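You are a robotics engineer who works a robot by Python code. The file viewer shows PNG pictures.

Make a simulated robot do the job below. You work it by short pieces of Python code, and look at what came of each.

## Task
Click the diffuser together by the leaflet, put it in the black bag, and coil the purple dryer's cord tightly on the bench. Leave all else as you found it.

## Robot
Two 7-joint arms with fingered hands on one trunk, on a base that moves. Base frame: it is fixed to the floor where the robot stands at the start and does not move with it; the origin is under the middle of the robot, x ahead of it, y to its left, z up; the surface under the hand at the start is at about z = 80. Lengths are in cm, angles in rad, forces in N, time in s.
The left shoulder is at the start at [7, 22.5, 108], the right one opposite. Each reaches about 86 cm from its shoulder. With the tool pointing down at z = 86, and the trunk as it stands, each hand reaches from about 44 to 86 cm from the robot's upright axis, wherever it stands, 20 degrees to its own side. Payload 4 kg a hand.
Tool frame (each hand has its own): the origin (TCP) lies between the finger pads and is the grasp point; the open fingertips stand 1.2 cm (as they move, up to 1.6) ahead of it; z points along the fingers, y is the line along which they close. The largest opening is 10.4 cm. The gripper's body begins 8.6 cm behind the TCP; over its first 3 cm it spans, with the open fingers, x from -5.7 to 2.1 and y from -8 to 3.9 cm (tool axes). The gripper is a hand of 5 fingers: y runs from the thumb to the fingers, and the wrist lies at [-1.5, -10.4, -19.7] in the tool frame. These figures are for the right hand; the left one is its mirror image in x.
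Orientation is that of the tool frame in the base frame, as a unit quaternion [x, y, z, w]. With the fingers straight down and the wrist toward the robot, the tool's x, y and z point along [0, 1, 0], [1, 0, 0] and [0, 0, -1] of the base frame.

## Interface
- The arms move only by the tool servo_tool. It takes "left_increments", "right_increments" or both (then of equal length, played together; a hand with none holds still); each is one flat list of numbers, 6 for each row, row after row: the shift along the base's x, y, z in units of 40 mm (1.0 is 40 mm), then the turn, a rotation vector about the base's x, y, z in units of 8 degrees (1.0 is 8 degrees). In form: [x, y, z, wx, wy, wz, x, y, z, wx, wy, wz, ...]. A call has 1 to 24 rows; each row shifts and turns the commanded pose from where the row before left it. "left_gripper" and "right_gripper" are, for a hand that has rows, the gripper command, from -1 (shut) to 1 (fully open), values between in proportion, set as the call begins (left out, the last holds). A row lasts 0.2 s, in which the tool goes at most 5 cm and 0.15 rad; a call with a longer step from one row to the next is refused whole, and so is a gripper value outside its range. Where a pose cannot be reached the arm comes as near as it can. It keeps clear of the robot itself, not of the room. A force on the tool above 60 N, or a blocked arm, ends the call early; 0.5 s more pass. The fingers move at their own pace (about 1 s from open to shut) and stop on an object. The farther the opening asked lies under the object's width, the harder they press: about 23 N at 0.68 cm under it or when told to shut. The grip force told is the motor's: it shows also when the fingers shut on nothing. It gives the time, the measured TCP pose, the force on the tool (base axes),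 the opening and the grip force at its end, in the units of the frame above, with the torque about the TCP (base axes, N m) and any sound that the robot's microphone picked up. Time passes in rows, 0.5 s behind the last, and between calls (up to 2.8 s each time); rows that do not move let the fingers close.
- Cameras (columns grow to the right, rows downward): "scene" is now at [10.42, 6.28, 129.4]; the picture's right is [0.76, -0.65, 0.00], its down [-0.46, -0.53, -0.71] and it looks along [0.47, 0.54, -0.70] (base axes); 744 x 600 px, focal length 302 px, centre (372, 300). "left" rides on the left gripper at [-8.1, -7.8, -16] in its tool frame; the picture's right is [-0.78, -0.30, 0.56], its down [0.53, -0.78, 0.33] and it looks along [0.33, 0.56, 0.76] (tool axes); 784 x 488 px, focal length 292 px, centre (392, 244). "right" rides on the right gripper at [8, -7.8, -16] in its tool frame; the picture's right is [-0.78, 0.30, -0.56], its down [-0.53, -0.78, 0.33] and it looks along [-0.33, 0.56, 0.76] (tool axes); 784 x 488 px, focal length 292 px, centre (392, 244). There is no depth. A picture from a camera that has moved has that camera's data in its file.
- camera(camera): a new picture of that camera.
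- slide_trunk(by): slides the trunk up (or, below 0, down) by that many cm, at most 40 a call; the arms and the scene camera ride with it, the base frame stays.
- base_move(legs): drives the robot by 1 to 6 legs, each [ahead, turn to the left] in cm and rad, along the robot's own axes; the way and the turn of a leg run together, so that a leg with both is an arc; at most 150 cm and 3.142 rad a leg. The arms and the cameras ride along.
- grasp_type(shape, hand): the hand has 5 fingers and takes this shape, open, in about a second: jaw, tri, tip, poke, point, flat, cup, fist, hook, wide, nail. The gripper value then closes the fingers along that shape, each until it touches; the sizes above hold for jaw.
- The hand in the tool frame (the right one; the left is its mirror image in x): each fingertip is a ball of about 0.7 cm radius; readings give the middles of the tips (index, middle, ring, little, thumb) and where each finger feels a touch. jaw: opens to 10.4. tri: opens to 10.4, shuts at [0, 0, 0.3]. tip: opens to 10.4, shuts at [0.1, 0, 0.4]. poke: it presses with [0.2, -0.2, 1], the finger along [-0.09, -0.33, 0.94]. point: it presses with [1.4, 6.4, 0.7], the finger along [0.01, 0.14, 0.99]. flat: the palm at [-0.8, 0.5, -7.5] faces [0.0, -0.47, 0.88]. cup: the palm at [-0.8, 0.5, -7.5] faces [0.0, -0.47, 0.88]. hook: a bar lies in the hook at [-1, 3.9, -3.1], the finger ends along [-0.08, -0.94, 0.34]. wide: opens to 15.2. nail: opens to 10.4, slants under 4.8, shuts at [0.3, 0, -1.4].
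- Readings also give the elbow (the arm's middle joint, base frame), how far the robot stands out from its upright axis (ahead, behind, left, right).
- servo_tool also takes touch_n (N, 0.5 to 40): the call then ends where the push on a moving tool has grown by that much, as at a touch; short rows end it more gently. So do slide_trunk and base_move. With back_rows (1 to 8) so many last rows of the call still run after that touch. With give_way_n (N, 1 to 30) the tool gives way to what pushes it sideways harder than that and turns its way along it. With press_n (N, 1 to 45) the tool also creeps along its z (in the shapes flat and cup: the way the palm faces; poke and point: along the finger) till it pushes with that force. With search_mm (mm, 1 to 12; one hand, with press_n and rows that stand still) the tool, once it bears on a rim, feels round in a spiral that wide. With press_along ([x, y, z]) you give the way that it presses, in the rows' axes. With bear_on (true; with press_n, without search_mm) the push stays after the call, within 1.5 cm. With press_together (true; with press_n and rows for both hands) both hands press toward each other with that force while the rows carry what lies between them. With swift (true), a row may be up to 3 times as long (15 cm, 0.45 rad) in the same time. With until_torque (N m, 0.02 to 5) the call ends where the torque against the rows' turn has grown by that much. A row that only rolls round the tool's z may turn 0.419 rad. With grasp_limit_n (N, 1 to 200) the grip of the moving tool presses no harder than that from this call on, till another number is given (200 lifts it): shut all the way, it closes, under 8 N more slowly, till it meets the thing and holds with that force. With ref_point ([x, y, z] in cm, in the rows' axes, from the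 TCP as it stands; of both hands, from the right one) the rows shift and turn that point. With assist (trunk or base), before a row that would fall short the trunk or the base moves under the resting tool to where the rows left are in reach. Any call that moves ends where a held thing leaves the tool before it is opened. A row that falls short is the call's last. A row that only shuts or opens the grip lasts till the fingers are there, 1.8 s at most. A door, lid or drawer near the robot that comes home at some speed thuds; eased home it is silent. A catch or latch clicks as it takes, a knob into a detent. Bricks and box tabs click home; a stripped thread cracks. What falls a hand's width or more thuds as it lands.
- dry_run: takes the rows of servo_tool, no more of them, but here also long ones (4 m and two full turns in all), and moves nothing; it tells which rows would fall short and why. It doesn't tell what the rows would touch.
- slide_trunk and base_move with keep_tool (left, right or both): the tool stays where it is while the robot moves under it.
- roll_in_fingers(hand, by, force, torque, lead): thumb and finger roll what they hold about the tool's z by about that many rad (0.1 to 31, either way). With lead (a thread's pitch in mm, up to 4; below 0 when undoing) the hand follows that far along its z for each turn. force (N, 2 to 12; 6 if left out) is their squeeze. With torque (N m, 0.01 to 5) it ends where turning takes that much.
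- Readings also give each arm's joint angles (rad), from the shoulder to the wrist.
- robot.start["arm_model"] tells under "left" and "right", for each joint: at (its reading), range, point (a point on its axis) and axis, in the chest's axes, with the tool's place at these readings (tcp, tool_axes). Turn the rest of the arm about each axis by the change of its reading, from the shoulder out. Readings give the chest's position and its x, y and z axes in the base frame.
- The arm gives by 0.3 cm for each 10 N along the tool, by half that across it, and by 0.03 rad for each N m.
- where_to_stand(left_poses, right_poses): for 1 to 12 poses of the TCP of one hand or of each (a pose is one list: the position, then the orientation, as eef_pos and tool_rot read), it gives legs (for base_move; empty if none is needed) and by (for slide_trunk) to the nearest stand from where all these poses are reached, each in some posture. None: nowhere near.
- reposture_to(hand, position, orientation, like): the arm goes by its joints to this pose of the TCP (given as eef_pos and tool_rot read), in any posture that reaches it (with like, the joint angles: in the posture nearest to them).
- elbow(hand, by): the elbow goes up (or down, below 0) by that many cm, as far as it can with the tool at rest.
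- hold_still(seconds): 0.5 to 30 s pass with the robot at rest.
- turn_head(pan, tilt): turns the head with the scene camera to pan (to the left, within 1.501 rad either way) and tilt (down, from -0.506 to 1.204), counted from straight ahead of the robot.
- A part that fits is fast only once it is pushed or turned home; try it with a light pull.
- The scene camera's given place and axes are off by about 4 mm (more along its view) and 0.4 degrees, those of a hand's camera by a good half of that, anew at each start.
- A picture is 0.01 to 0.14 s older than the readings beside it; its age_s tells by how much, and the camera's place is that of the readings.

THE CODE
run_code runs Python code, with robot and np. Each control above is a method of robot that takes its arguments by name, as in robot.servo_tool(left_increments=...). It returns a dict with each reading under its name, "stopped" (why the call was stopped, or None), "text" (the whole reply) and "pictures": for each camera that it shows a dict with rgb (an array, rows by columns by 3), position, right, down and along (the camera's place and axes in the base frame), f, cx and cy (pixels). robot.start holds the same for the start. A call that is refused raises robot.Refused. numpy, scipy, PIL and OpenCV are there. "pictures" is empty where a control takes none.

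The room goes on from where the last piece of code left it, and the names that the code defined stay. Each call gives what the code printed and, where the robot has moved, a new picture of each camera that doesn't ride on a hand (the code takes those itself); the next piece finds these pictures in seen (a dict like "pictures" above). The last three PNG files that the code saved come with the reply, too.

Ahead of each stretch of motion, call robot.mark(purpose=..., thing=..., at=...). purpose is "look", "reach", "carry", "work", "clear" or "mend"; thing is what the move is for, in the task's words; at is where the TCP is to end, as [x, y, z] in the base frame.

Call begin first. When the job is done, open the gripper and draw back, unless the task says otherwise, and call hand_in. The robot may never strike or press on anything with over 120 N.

Request:
begin()

```text
The code runs in /workdir/runs/start0.
time_s: 0.0
left_eef_pos: [31.31, 39.63, 106.0]
left_tool_rot: [0.707, 0.707, 0.0, 0.0]
left_wrist_force: [-0.4, -0.3, -0.1]
left_moment: [0.01, 0.01, 0.02]
left_gripper_width: 10.35
left_finger_force: 0.0
left_shape: jaw
left_fingertips: [[-0.55, 5.81, 0.25], [1.06, 5.92, 0.44], [2.85, 5.96, 0.0], [4.27, 5.59, -1.91], [0.01, -5.88, 0.2]]
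left_joint angles: [1.119, 2.133, -0.564, 2.325, 1.932, -1.227, 0.407]
left_elbow: [-7.42, 51.03, 116.93]
right_eef_pos: [43.4, 7.63, 103.2]
right_tool_rot: [0.707, 0.707, 0.001, 0.0]
right_wrist_force: [-0.4, 0.0, -0.1]
right_moment: [-0.01, 0.0, 0.01]
right_gripper_width: 10.39
right_finger_force: 0.0
right_shape: jaw
right_fingertips: [[0.53, 5.79, 0.33], [-1.09, 5.98, 0.41], [-2.74, 5.92, 0.01], [-4.3, 5.69, -1.87], [0.05, -5.93, 0.18]]
right_joint angles: [1.976, 0.126, -1.461, 1.862, -1.778, 1.714, -1.433]
right_elbow: [37.26, -24.86, 121.34]
trunk travel left (down, up): [-57.5, 36.5]
robot x, y, heading: [0.13, -0.09, 0.0]
stands out: [51.1, 27.0, 58.7, 30.8]
chest position: [-0.04, 0.05, 108.01]
chest axes: [[1.0, 0.0, -0.0001], [0.0, 1.0, -0.0002], [0.0001, 0.0002, 1.0]]
head pan, tilt: [0.859, 0.775]
at 0 s; pictures: scene
```

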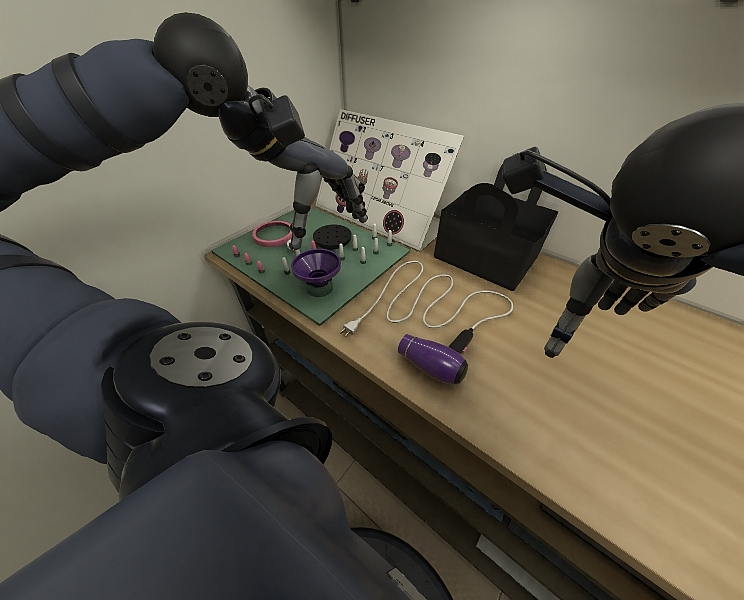

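```python
from PIL import Image
import numpy as np, json
print(robot.start.keys())
print(json.dumps(robot.start['arm_model'], default=str)[:4000])
P={}
for c in ['scene','left','right']:
    r=robot.camera(camera=c)
    p=r['pictures'][c]; P[c]=p
    print(c,{k:v for k,v in p.items() if k!='rgb'})
Image.fromarray(P['left']['rgb']).resize((1568,976),Image.LANCZOS).save('left.png')
Image.fromarray(P['right']['rgb']).resize((1568,976),Image.LANCZOS).save('right.png')
Image.fromarray(P['scene']['rgb']).crop((190,90,570,400)).resize((1520,1240),Image.LANCZOS).save('scene_c.png')
```

```text
dict_keys(['stopped', 'text', 'time_s', 'left_eef_pos', 'left_tool_rot', 'left_wrist_force', 'left_moment', 'left_gripper_width', 'left_finger_force', 'left_shape', 'left_fingertips', 'left_joint angles', 'left_elbow', 'right_eef_pos', 'right_tool_rot', 'right_wrist_force', 'right_moment', 'right_gripper_width', 'right_finger_force', 'right_shape', 'right_fingertips', 'right_joint angles', 'right_elbow', 'trunk travel left (down, up)', 'robot x, y, heading', 'stands out', 'chest position', 'chest axes', 'head pan, tilt', 'pictures', 'arm_model'])
{"left": {"at": [1.11893, 2.13227, -0.56426, 2.32548, 1.93173, -1.22627, 0.40666], "range": [[-1.15192, 2.96706], [-0.40143, 2.56563], [-2.56563, 2.56563], [0.03491, 2.51327], [-2.86234, 2.86234], [-2.00713, 2.00713], [-3.00197, 3.00197]], "point": [[6.99, 15.48, 0.01], [6.99, 22.48, 0.01], [2.25, 30.86, 2.31], [-7.27, 50.98, 8.81], [1.96, 48.91, 12.41], [20.8, 41.06, 17.69], [24.11, 41.06, 13.3]], "axis": [[0.0, -1.0, -0.0002], [0.4365, -0.0002, 0.8997], [0.479, -0.8464, -0.2326], [0.41, 0.45, -0.7933], [-0.8936, 0.3724, -0.2506], [-0.3157, -0.9183, -0.239], [-0.6021, -0.0008, 0.7984]], "slides": [false, false, false, false, false, false, false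], "tcp": [31.25, 39.58, -2.03], "tool_axes": [[-0.0001, 1.0, 0.001], [1.0, 0.0001, 0.0004], [0.0004, 0.001, -1.0]]}, "right": {"at": [1.97536, 0.12531, -1.46084, 1.86262, -1.77901, 1.71304, -1.43222], "range": [[-1.15192, 2.96706], [-0.40143, 2.56563], [-2.56563, 2.56563], [0.03491, 2.51327], [-2.86234, 2.86234], [-2.00713, 2.00713], [-3.00197, 3.00197]], "point": [[6.99, -15.52, 0.0], [6.99, -22.52, 0.0], [16.02, -23.76, 3.87], [37.23, -24.67, 13.19], [37.09, -14.62, 14.34], [32.99, 6.05, 15.0], [36.3, 6.05, 10.6]], "axis": [[0.0, -1.0, -0.0002], [0.3937, 0.0002, -0.9192], [0.912, -0.125, 0.3906], [-0.4039, -0.109, 0.9083], [-0.1945, 0.9804, 0.0312], [-0.791, -0.1379, -0.596], [0.6018, 0.0001, -0.7987]], "slides": [false, false, false, false, false, false, false], "tcp": [43.43, 7.55, -4.73], "tool_axes": [[0.0001, 1.0, 0.0002], [1.0, -0.0001, 0.0], [0.0, 0.0002, -1.0]]}}
scene {'position': array([ 10.42,   6.28, 129.4 ]), 'right': array([ 0.7569, -0.6535,  0.    ]), 'down': array([-0.457 , -0.5293, -0.7148]), 'along': array([ 0.4672,  0.5411, -0.6993]), 'f': 301.9, 'cx': 372.0, 'cy': 300.0, 'age_s': 0.04}
left {'position': array([ 23.5 ,  31.49, 122.  ]), 'right': array([-0.2957, -0.7762, -0.5568]), 'down': array([-0.7777,  0.534 , -0.3316]), 'along': array([ 0.5548,  0.3349, -0.7617]), 'f': 292.0, 'cx': 392.0, 'cy': 244.0, 'age_s': 0.027}
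right {'position': array([ 35.69,  15.76, 119.17]), 'right': array([ 0.2972, -0.7767,  0.5554]), 'down': array([-0.7778, -0.5344, -0.331 ]), 'along': array([ 0.5538, -0.3336, -0.7628]), 'f': 292.0, 'cx': 392.0, 'cy': 244.0, 'age_s': 0.029}
at 0 s; pictures: left.png, right.png, scene_c.png
```

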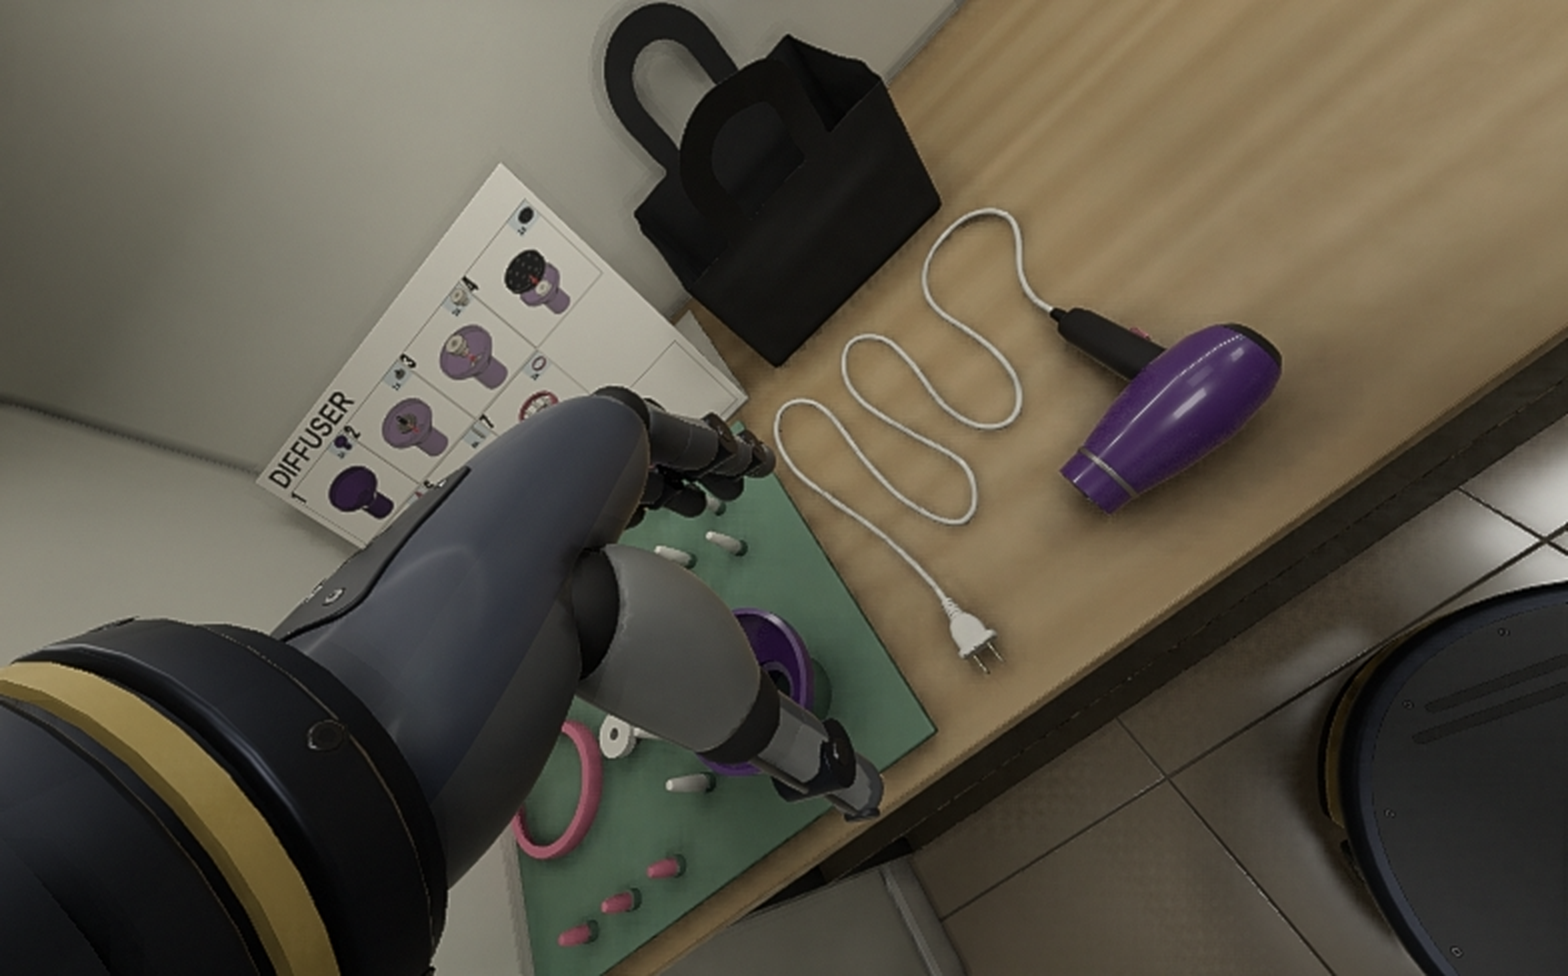

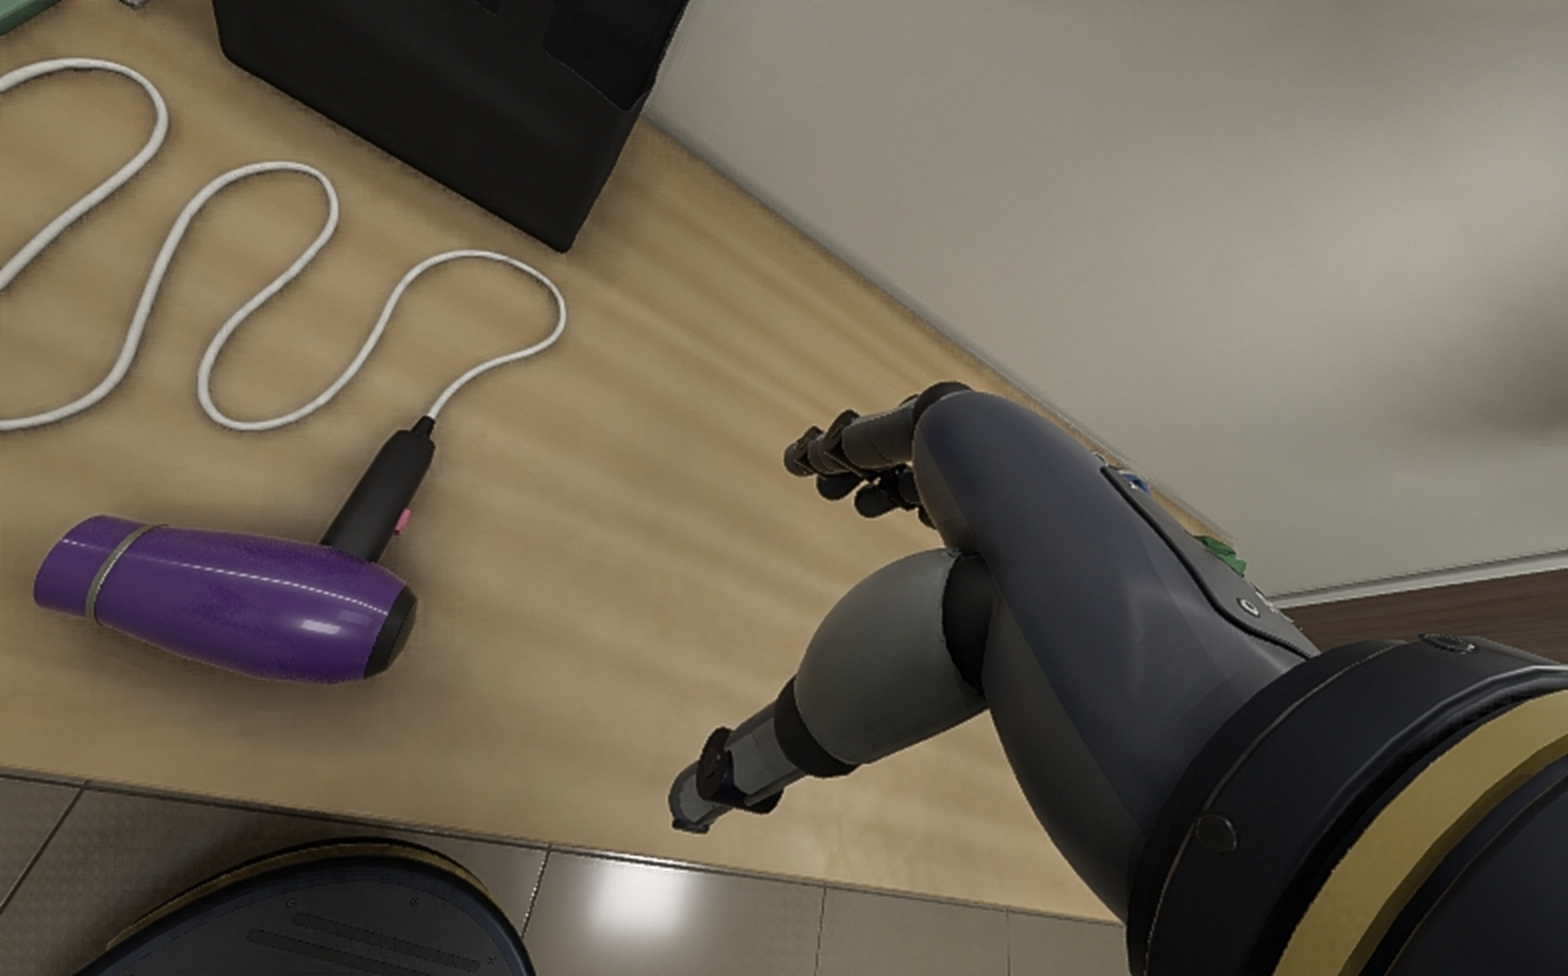

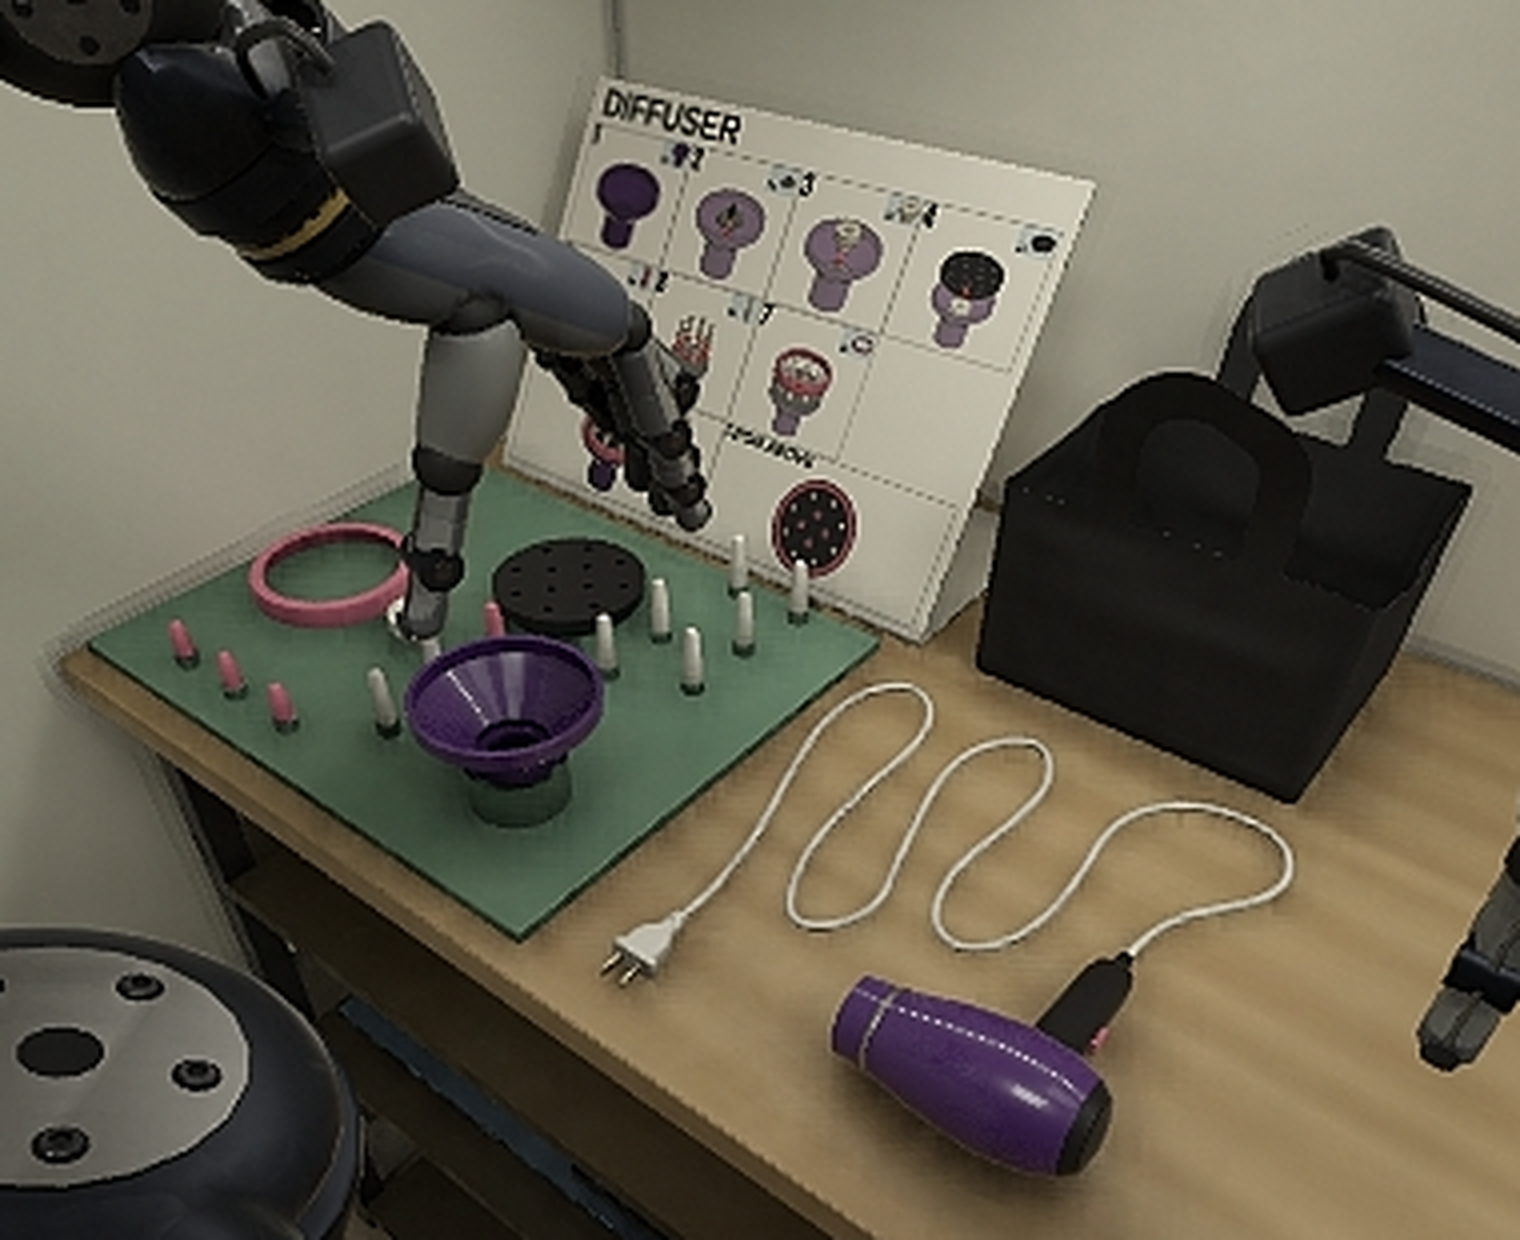

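```python
from scipy.spatial.transform import Rotation as Rot
import cv2
np.set_printoptions(precision=2,suppress=True,linewidth=160)
def ray(p,u,v):
    d=np.array(p['along'])+ (u-p['cx'])/p['f']*np.array(p['right'])+(v-p['cy'])/p['f']*np.array(p['down'])
    return np.array(p['position'],float),d/np.linalg.norm(d)
def onz(p,u,v,z):
    o,d=ray(p,u,v); return o+d*(z-o[2])/d[2]
def proj(p,X):
    X=np.asarray(X,float)-p['position']
    z=X@p['along']
    return np.stack([p['cx']+p['f']*(X@p['right'])/z, p['cy']+p['f']*(X@p['down'])/z],-1)
def tri(obs):
    A=np.zeros((3,3));b=np.zeros(3)
    rs=[ray(*o) for o in obs]
    for o,d in rs:
        M=np.eye(3)-np.outer(d,d);A+=M;b+=M@o
    X=np.linalg.solve(A,b)
    return X,[round(float(np.linalg.norm(np.cross(X-o,d))),2) for o,d in rs]
def ortho(p,x0,x1,y0,y1,z,s=20):
    # picture up = +x, left = +y
    xs=x1-(np.arange(int((x1-x0)*s))+.5)/s; ys=y1-(np.arange(int((y1-y0)*s))+.5)/s
    X=np.stack(np.broadcast_arrays(xs[:,None],ys[None,:],z),-1).astype(float)
    uv=(proj(p,X)-0.5).astype(np.float32)
    return cv2.remap(p['rgb'],uv[...,0],uv[...,1],cv2.INTER_CUBIC)
def grid(im,x0,x1,y0,y1,s,step=5):
    im=im.copy()
    for x in np.arange(np.ceil(x0/step)*step,x1,step):
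        r=int((x1-x)*s); 
        ov=im.copy();cv2.line(ov,(0,r),(im.shape[1],r),(0,255,255),1); im=cv2.addWeighted(ov,.3,im,.7,0); cv2.putText(im,f'{x:g}',(2,r-2),0,.5,(255,255,0),1)
    for y in np.arange(np.ceil(y0/step)*step,y1,step):
        c=int((y1-y)*s); 
        ov=im.copy();cv2.line(ov,(c,0),(c,im.shape[0]),(0,255,255),1); im=cv2.addWeighted(ov,.3,im,.7,0); cv2.putText(im,f'{y:g}',(c+2,14),0,.5,(255,255,0),1)
    return im
def save(im,n): Image.fromarray(im).save(n)
S0=P['scene'];L0=P['left'];R0=P['right']
sc=lambda u,v:(S0,190+u/4,90+v/4)
lf=lambda u,v:(L0,u/2,v/2)
rt=lambda u,v:(R0,u/2,v/2)
print('mat corner',tri([sc(520,938),lf(936,732)]))
print('bag corner',tri([sc(1292,800),lf(940,205),rt(567,252)]))
print('bag corner',tri([sc(978,665),lf(778,366),rt(225,55)]))
print('cord root',tri([sc(1131,955),lf(1053,312),rt(430,418)]))
print('leaflet tl',tri([sc(602,76),lf(257,483)]))
print('leaflet tr',tri([sc(1096,183),lf(499,163)]))
print('leaflet br',tri([sc(920,642),lf(745,397)]))
print('bag top l',tri([sc(1008,485),lf(693,289)]))
print('bag top r',tri([sc(1385,610),lf(880,80)]))
print('bag top rb',tri([sc(1470,485),lf(788,35)]))
save(grid(ortho(S0,15,85,-10,100,80,13),15,85,-10,100,13),'o1.png')
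save(grid(ortho(L0,15,85,-10,100,80,13),15,85,-10,100,13),'o2.png')
```

```text
mat corner (array([29.58, 45.48, 80.84]), [0.07, 0.07])
bag corner (array([70.55, 24.13, 80.71]), [0.39, 0.14, 0.5])
bag corner (array([66.56, 45.34, 80.92]), [0.17, 0.03, 0.16])
cord root (array([52.47, 23.2 , 81.39]), [0.22, 0.18, 0.28])
leaflet tl (array([ 70.36,  89.82, 107.52]), [0.02, 0.02])
leaflet tr (array([ 78.94,  51.88, 106.99]), [0.05, 0.05])
leaflet br (array([65.86, 50.03, 80.86]), [0.13, 0.13])
bag top l (array([65.13, 44.66, 94.97]), [0.01, 0.01])
bag top r (array([70.43, 24.08, 94.31]), [0.09, 0.09])
bag top rb (array([85.2 , 26.98, 94.99]), [0.11, 0.11])
at 0 s; pictures: o1.png, o2.png
```

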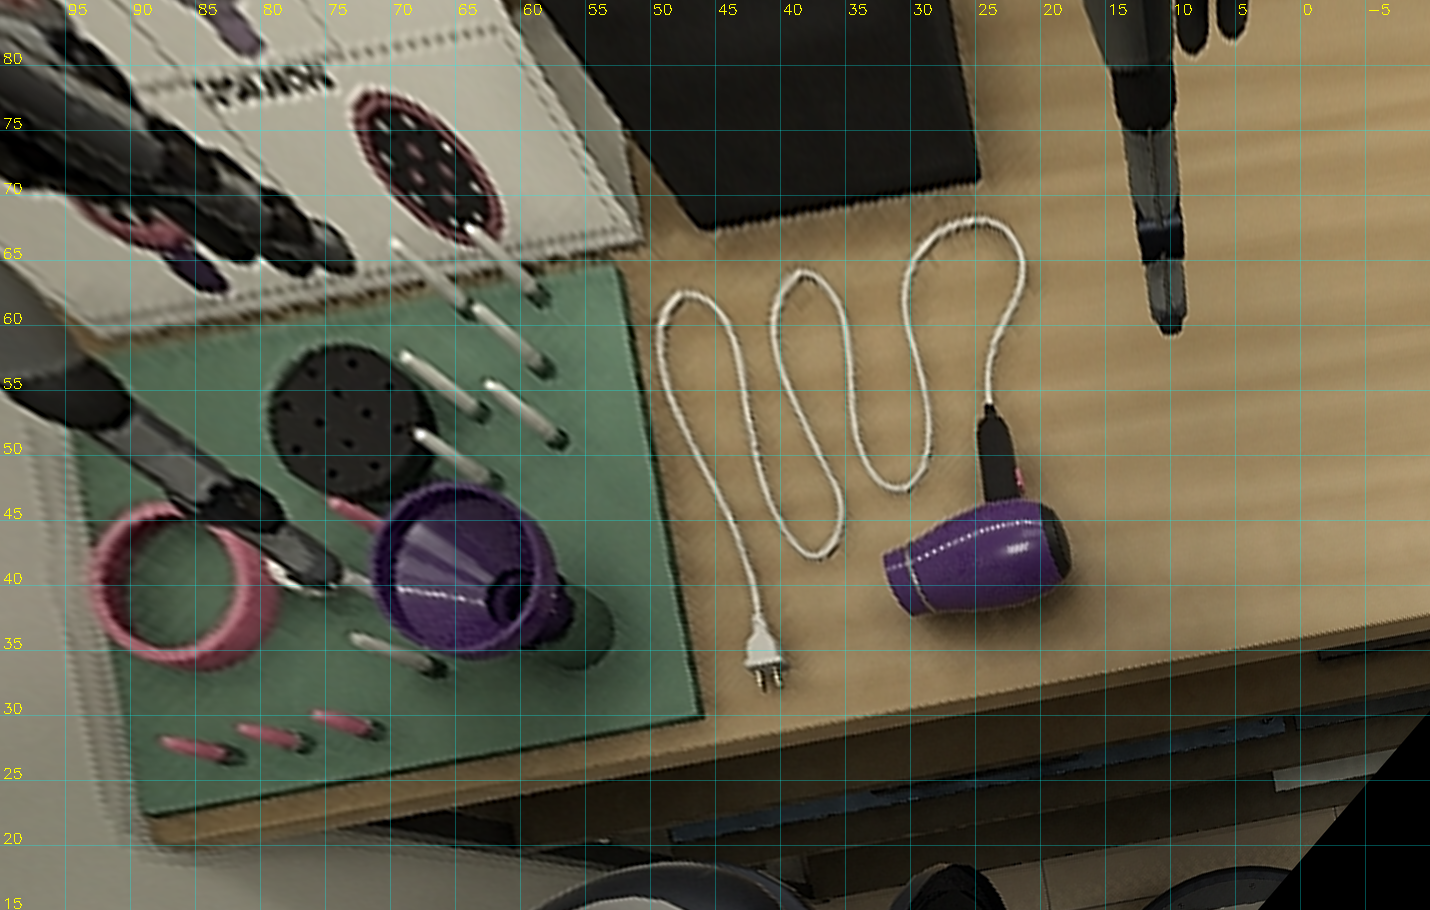

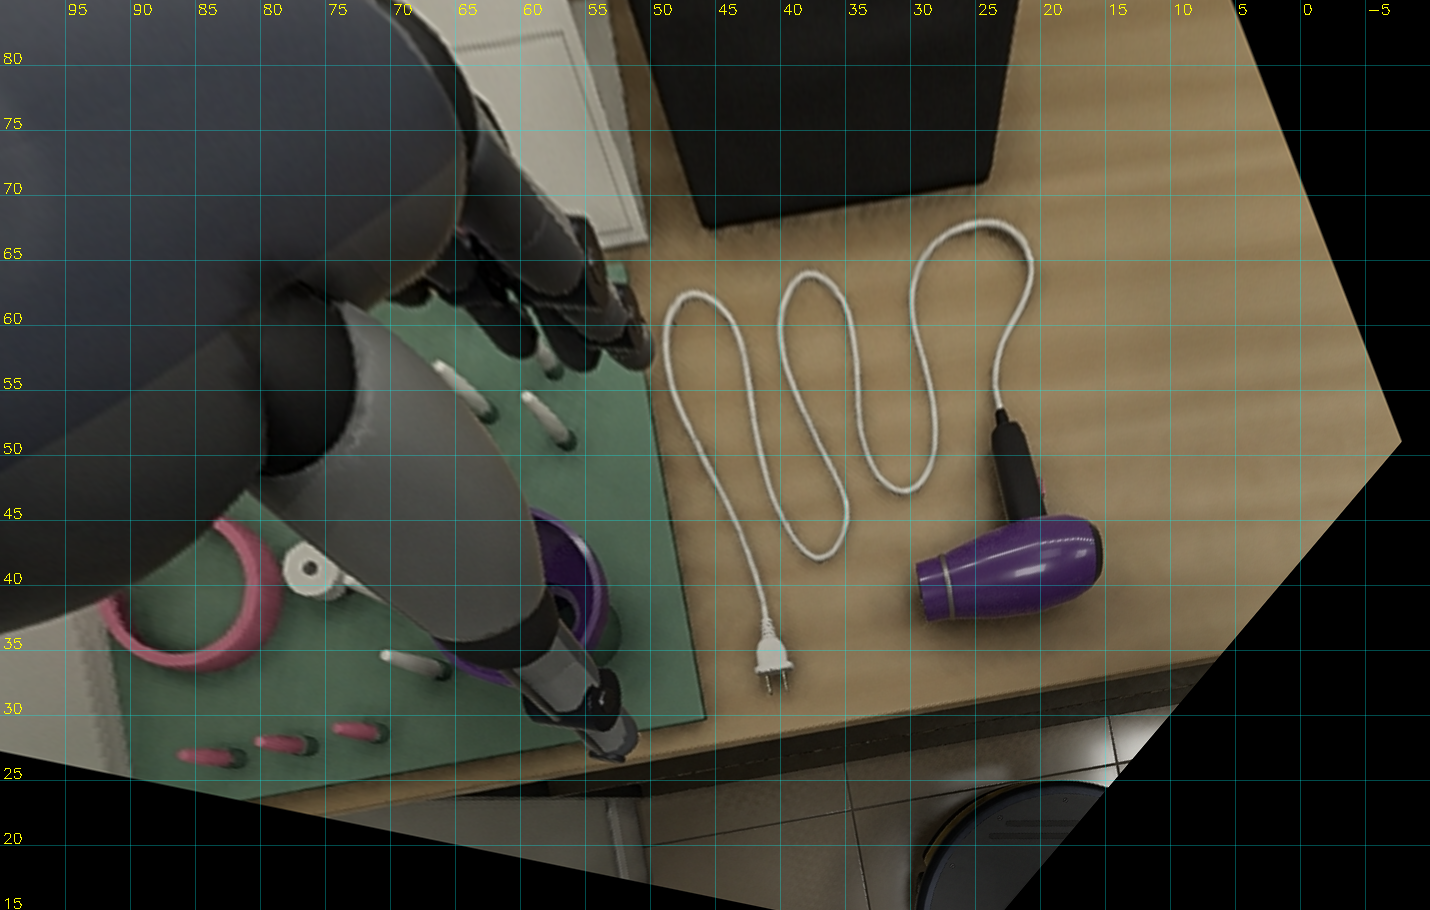

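```python
def avg(c,n=4):
    ps=[robot.camera(camera=c)['pictures'][c] for i in range(n)]
    p=dict(ps[-1]); p['rgb']=np.mean([q['rgb'].astype(float) for q in ps],0).round().astype(np.uint8); return p
S0=avg('scene');L0=avg('left')
TL=np.array([70.36,89.82,107.52]);TR=np.array([78.94,51.88,106.99]);BR=np.array([65.86,50.03,80.86])
print(np.linalg.norm(TR-TL),np.linalg.norm(BR-TR))
def rect(p,O,ex,ey,W,H):
    a=(np.arange(W)+.5)/W;b=(np.arange(H)+.5)/H
    X=O+a[None,:,None]*ex+b[:,None,None]*ey
    uv=(proj(p,X)-0.5).astype(np.float32)
    return cv2.remap(p['rgb'],uv[...,0],uv[...,1],cv2.INTER_CUBIC)
save(rect(S0,TL,TR-TL,BR-TR,1400,1050),'a.png')
save(rect(L0,TL,TR-TL,BR-TR,1400,1050),'b.png')
def crop(p,u0,v0,u1,v1,k,n=None,gain=1.0):
    im=p['rgb'][max(0,int(v0)):int(v1),max(0,int(u0)):int(u1)]
    im=cv2.resize(im,None,fx=k,fy=k,interpolation=cv2.INTER_CUBIC)
    if gain!=1.0: im=(255*(im/255.)**(1/gain)).astype(np.uint8)
    if n: save(im,n)
    return im
crop(S0,200,195,420,330,7,'c.png',1.4)
```

```text
38.901682482895254 29.279443300718675
at 0 s; pictures: a.png, b.png, c.png
```

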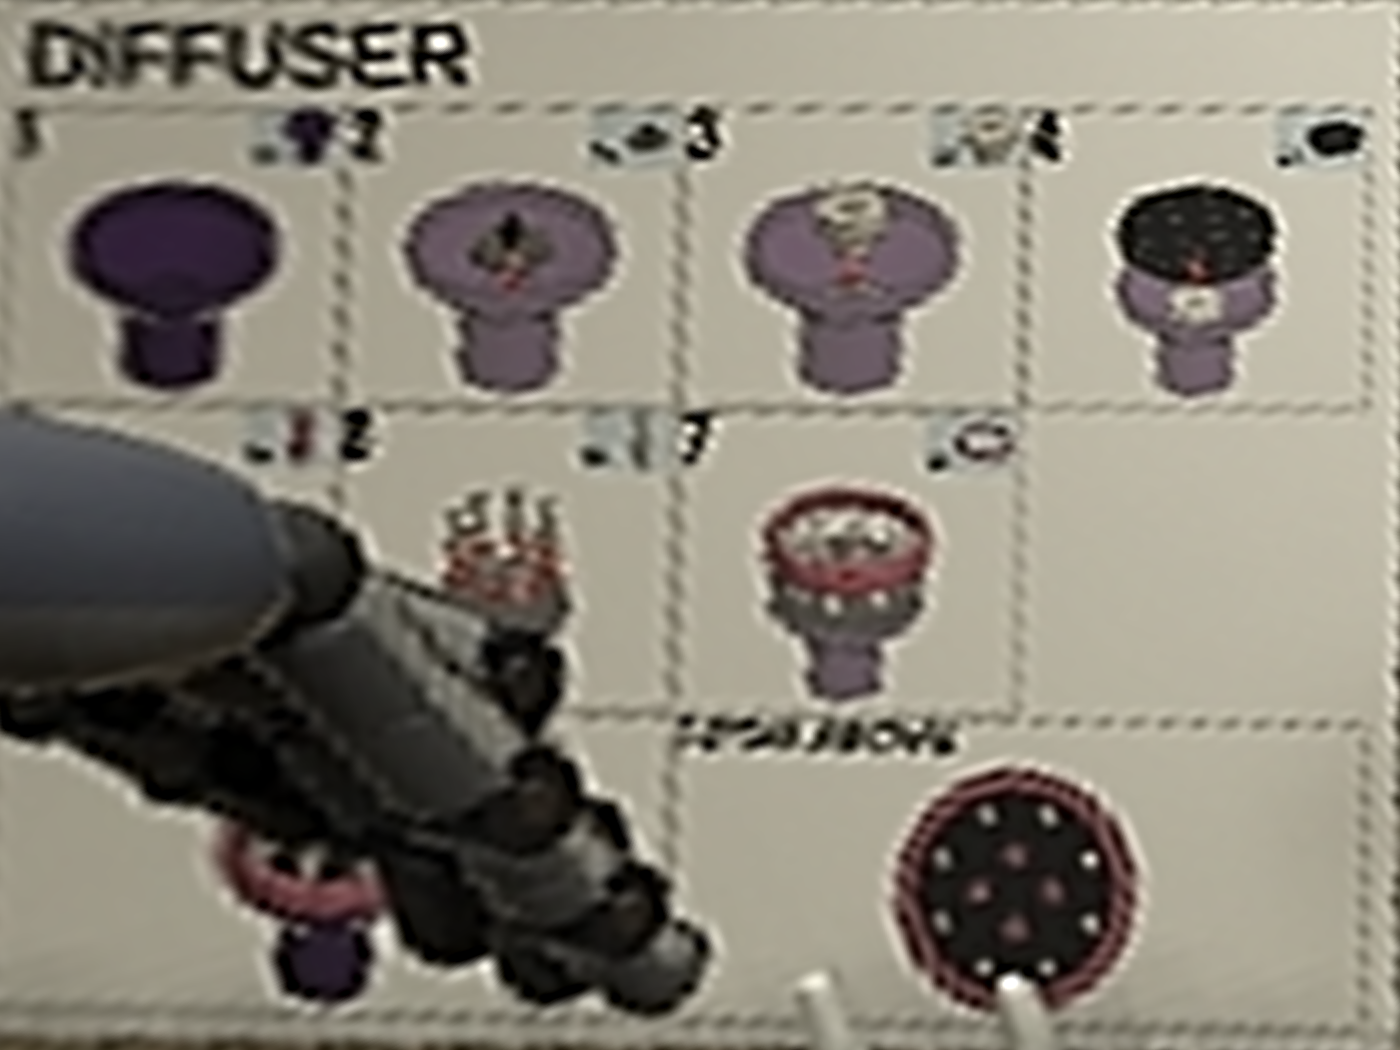

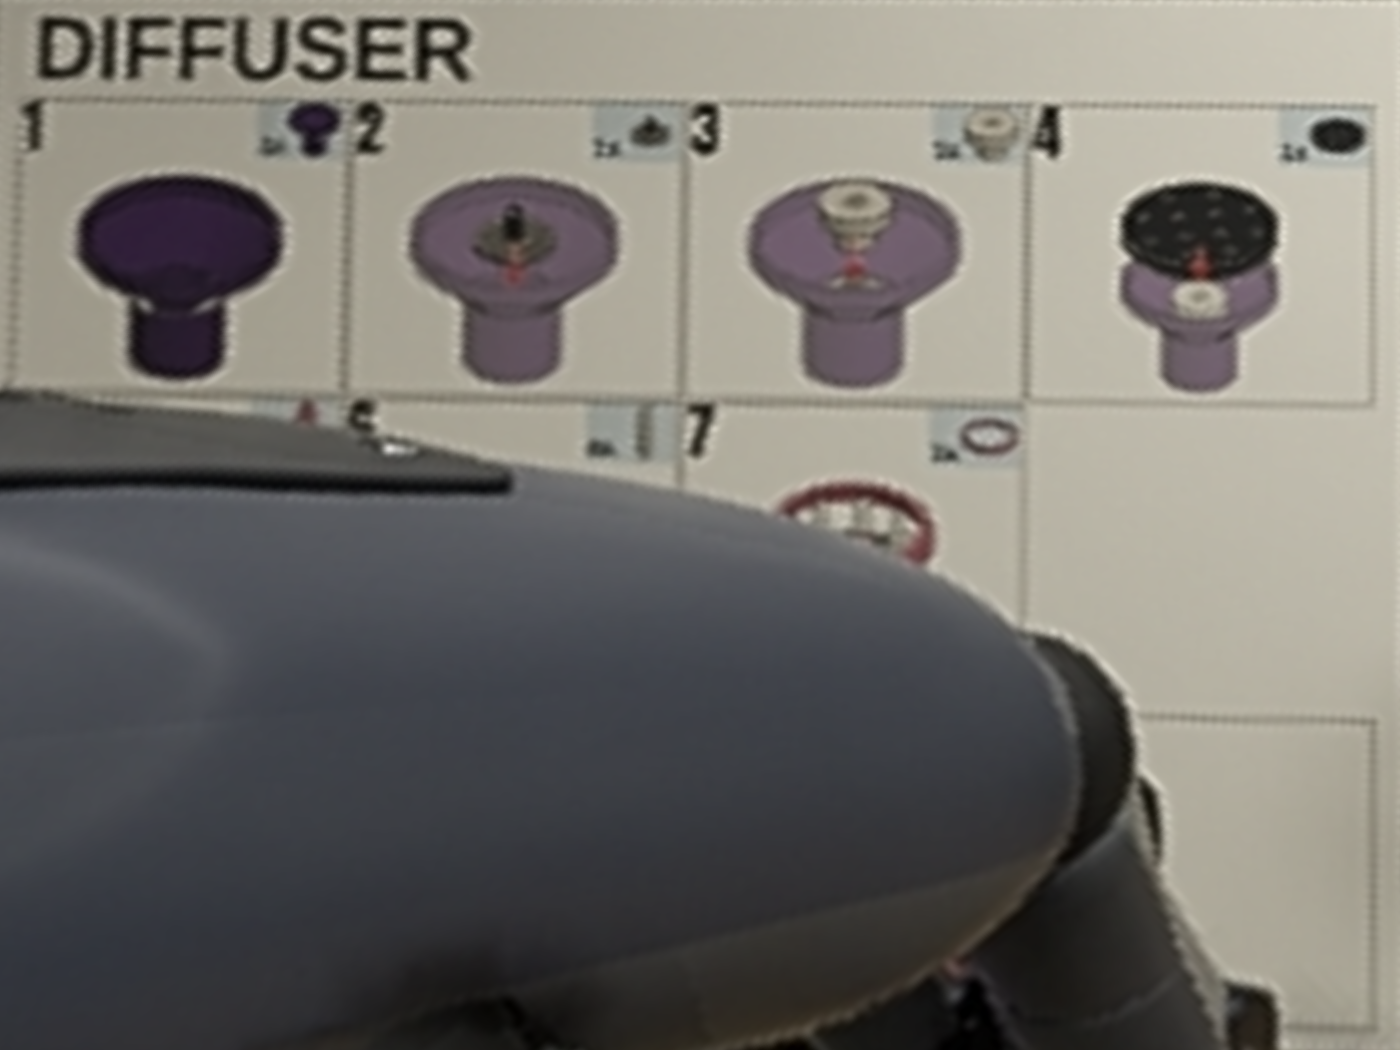

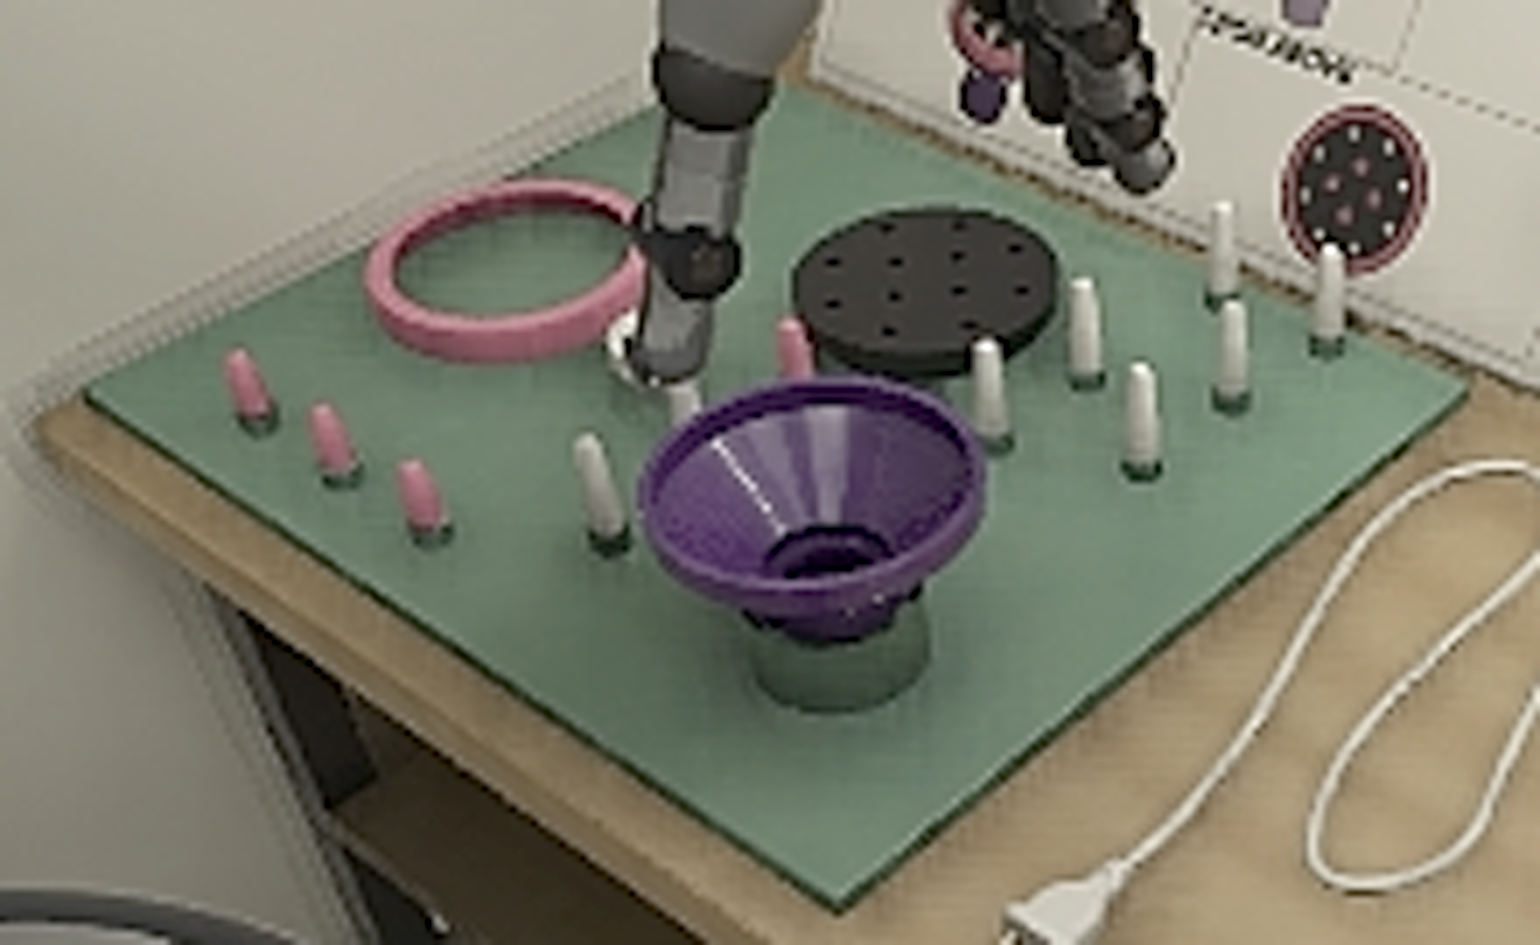

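```python
AM=robot.start['arm_model']
ST=dict(robot.start)
def Rz(a): return Rot.from_euler('z',a,degrees=True)
R0d=Rot.from_matrix(np.array([[0,1,0],[1,0,0],[0,0,-1.]]).T)
def down(yaw): return Rz(yaw)*R0d
def fk(hand,q,st=None):
    st=st or ST
    m=AM[hand]; T=np.eye(4); pts=[]
    for i in range(7):
        p=np.array(m['point'][i]);a=np.array(m['axis'][i]);a=a/np.linalg.norm(a)
        pts.append((T@np.r_[p,1])[:3])
        R=Rot.from_rotvec(a*(q[i]-m['at'][i])).as_matrix()
        A=np.eye(4);A[:3,:3]=R;A[:3,3]=p-R@p;T=T@A
    tcp=(T@np.r_[m['tcp'],1])[:3]; Rt=T[:3,:3]@np.array(m['tool_axes']).T
    C=np.array(st['chest axes']).T; c=np.array(st['chest position'])
    return C@tcp+c, Rot.from_matrix(C@Rt), np.array([C@p+c for p in pts])
from scipy.optimize import least_squares
def ik(hand,pos,R,q0,st=None,w=0.3):
    rg=np.array(AM[hand]['range']);q0=np.clip(np.array(q0,float),rg[:,0]+1e-3,rg[:,1]-1e-3)
    def f(q):
        p,r,_=fk(hand,q,st); return np.r_[p-pos,20*(r*R.inv()).as_rotvec(),w*(q-q0)]
    s=least_squares(f,q0,bounds=(rg[:,0],rg[:,1])); return s.x,np.linalg.norm(s.fun[:6])
def pose(h,st=None):
    st=st or ST
    return np.array(st[h+'_eef_pos'],float),Rot.from_quat(st[h+'_tool_rot'])
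def pl(p,R): return [float(x) for x in p]+[float(x) for x in R.as_quat()]
for nm,p in dict(bowl=(36,55,92),pinkA=(27,82,84),ring=(38,84,82),plate=(51,72,82),pinfar=(61,63,84),bag=(75,35,92),bagtop=(75,35,118)).items():
    for yaw in (0,20,40,60):
        r=robot.where_to_stand(left_poses=[pl(p,down(yaw))])
        q,e=ik('left',np.array(p),down(yaw),ST['left_joint angles'])
        print(nm,yaw,r['text'].replace('\n',' | ')[:100],round(e,2),q,fk('left',q)[2][[3,5]].round(0).tolist())
```

```text
bowl 0 legs: [] | by: 0.0 0.01 [ 1.07  2.07 -1.17  1.96  1.82 -0.8  -0.09] [[-5.0, 52.0, 115.0], [26.0, 56.0, 112.0]]
bowl 20 legs: [] | by: 0.0 0.01 [ 0.98  2.09 -1.1   2.08  1.47 -0.8   0.54] [[-5.0, 52.0, 117.0], [26.0, 53.0, 112.0]]
bowl 40 legs: [] | by: 0.0 0.01 [ 0.97  2.04 -1.05  2.16  1.21 -1.03  1.07] [[-3.0, 53.0, 116.0], [27.0, 49.0, 112.0]]
bowl 60 legs: [] | by: 0.0 0.01 [ 0.89  1.95 -0.93  2.18  1.11 -1.32  1.47] [[-1.0, 54.0, 116.0], [29.0, 47.0, 112.0]]
pinkA 0 legs: [[0.0, -1.571], [-15.0, 0.0], [0.0, 1.571]] | by: 0.0 0.04 [ 1.16  1.72 -1.58  0.66  2.57 -1.13 -1.3 ] [[4.0, 55.0, 109.0], [17.0, 83.0, 104.0]]
pinkA 20 legs: [[0.0, -1.571], [-7.5, 0.0], [0.0, 1.571]] | by: 0.0 0.03 [ 1.32  1.87 -1.64  0.99  2.24 -0.84 -0.76] [[-1.0, 55.0, 110.0], [17.0, 80.0, 104.0]]
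pinkA 40 legs: [[0.0, -1.571], [-7.5, 0.0], [0.0, 1.571]] | by: 0.0 0.02 [ 1.1   1.93 -1.53  1.19  1.97 -0.62 -0.14] [[-2.0, 54.0, 112.0], [18.0, 76.0, 104.0]]
pinkA 60 legs: [[0.0, -1.571], [-7.5, 0.0], [0.0, 1.571]] | by: 0.0 0.01 [ 0.84  1.95 -1.38  1.32  1.58 -0.59  0.62] [[-1.0, 54.0, 115.0], [20.0, 74.0, 104.0]]
ring 0 legs: [[0.0, -1.571], [-22.5, 0.0], [0.0, 1.571]] | by: 0.0 1.63 [ 1.11  1.29 -0.72  0.14  1.77 -1.23 -1.31] [[17.0, 54.0, 105.0], [27.0, 83.0, 102.0]]
ring 20 legs: [[0.0, -1.571], [-15.0, 0.0], [0.0, 1.571]] | by: 0.0 0.05 [ 0.74  1.43 -0.73  0.49  1.94 -0.98 -0.78] [[12.0, 55.0, 105.0], [28.0, 82.0, 102.0]]
ring 40 legs: [[0.0, 0.785], [10.61, 0.0], [0.0, -0.785]] | by: 0.0 0.02 [ 0.7   1.57 -0.98  0.81  1.84 -0.73 -0.12] [[9.0, 56.0, 108.0], [29.0, 78.0, 102.0]]
ring 60 legs: [[0.0, 0.785], [10.61, 0.0], [0.0, -0.785]] | by: 0.0 0.01 [ 0.71  1.58 -0.97  0.94  1.41 -0.78  0.56] [[9.0, 56.0, 108.0], [31.0, 76.0, 102.0]]
plate 0 legs: [[0.0, 0.785], [10.61, 0.0], [0.0, -0.785]] | by: 0.0 0.04 [ 0.94  1.28 -0.79  0.72  1.75 -1.04 -0.74] [[17.0, 54.0, 103.0], [41.0, 73.0, 102.0]]
plate 20 legs: [[0.0, 0.785], [10.61, 0.0], [0.0, -0.785]] | by: 0.0 0.02 [ 0.87  1.38 -0.88  0.98  1.55 -0.86 -0.13] [[14.0, 55.0, 104.0], [41.0, 70.0, 102.0]]
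plate 40 legs: [[0.0, -1.571], [-7.5, 0.0], [0.0, 1.571]] | by: 0.0 0.01 [ 0.88  1.4  -0.92  1.11  1.2  -0.9   0.48] [[13.0, 55.0, 104.0], [42.0, 66.0, 102.0]]
plate 60 legs: [[0.0, -1.571], [-7.5, 0.0], [0.0, 1.571]] | by: 0.0 0.01 [ 0.93  1.34 -0.94  1.14  0.94 -1.09  0.94] [[15.0, 54.0, 104.0], [44.0, 64.0, 102.0]]
pinfar 0 legs: [[0.0, 0.785], [10.61, 0.0], [0.0, -0.785]] | by: 0.0 0.03 [ 1.16  1.1  -0.92  0.79  1.51 -1.03 -0.44] [[22.0, 51.0, 102.0], [51.0, 64.0, 104.0]]
pinfar 20 legs: [[0.0, 0.785], [10.61, 0.0], [0.0, -0.785]] | by: 0.0 0.02 [ 1.12  1.15 -0.98  0.99  1.23 -0.98  0.15] [[21.0, 52.0, 103.0], [51.0, 61.0, 104.0]]
pinfar 40 legs: [[7.5, 0.0]] | by: 0.0 0.01 [ 1.14  1.13 -1.01  1.07  0.96 -1.09  0.66] [[22.0, 52.0, 102.0], [52.0, 57.0, 104.0]]
pinfar 60 legs: [[7.5, 0.0]] | by: 0.0 0.02 [ 1.2   1.06 -1.07  1.04  0.78 -1.27  1.04] [[24.0, 50.0, 102.0], [54.0, 55.0, 104.0]]
bag 0 legs: [[0.0, 0.785], [10.61, 0.0], [0.0, -0.785]] | by: 0.0 0.02 [ 1.46  0.65 -1.16  0.9   1.15 -1.15  0.22] [[34.0, 41.0, 106.0], [65.0, 37.0, 112.0]]
bag 20 legs: [[7.5, 0.0]] | by: 0.0 0.02 [ 1.48  0.61 -1.21  0.95  0.94 -1.25  0.67] [[35.0, 40.0, 106.0], [65.0, 33.0, 112.0]]
bag 40 legs: [[0.0, 0.785], [10.61, 0.0], [0.0, -0.785]] | by: 0.0 0.02 [ 1.51  0.53 -1.28  0.88  0.81 -1.4   1.03] [[36.0, 38.0, 107.0], [66.0, 29.0, 112.0]]
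bag 60 legs: [[7.5, 0.0], [0.0, -0.262]] | by: 0.0 0.03 [ 1.57  0.39 -1.37  0.67  0.79 -1.52  1.3 ] [[38.0, 33.0, 108.0], [68.0, 27.0, 112.0]]
bagtop 0 legs: [[0.0, 0.785], [10.61, 0.0], [0.0, -0.785]] | by: 20.0 1.45 [ 2.02  0.28 -1.23  0.14  1.25 -1.37 -0.14] [[36.0, 30.0, 123.0], [63.0, 36.0, 137.0]]
bagtop 20 legs: [[0.0, 0.785], [10.61, 0.0], [0.0, -0.785]] | by: 20.0 1.07 [ 2.03  0.23 -1.33  0.15  1.13 -1.39  0.23] [[36.0, 28.0, 123.0], [63.0, 33.0, 137.0]]
bagtop 40 legs: [[7.5, 0.0], [0.0, -0.262]] | by: 10.0 1.58 [ 2.03  0.17 -1.42  0.14  1.02 -1.46  0.59] [[36.0, 26.0, 123.0], [64.0, 29.0, 137.0]]
bagtop 60 legs: [[7.5, 0.0], [0.0, -0.262]] | by: 20.0 2.89 [ 2.02  0.12 -1.49  0.13  0.94 -1.55  0.92] [[37.0, 25.0, 122.0], [65.0, 26.0, 136.0]]
at 0 s; pictures: scene
```

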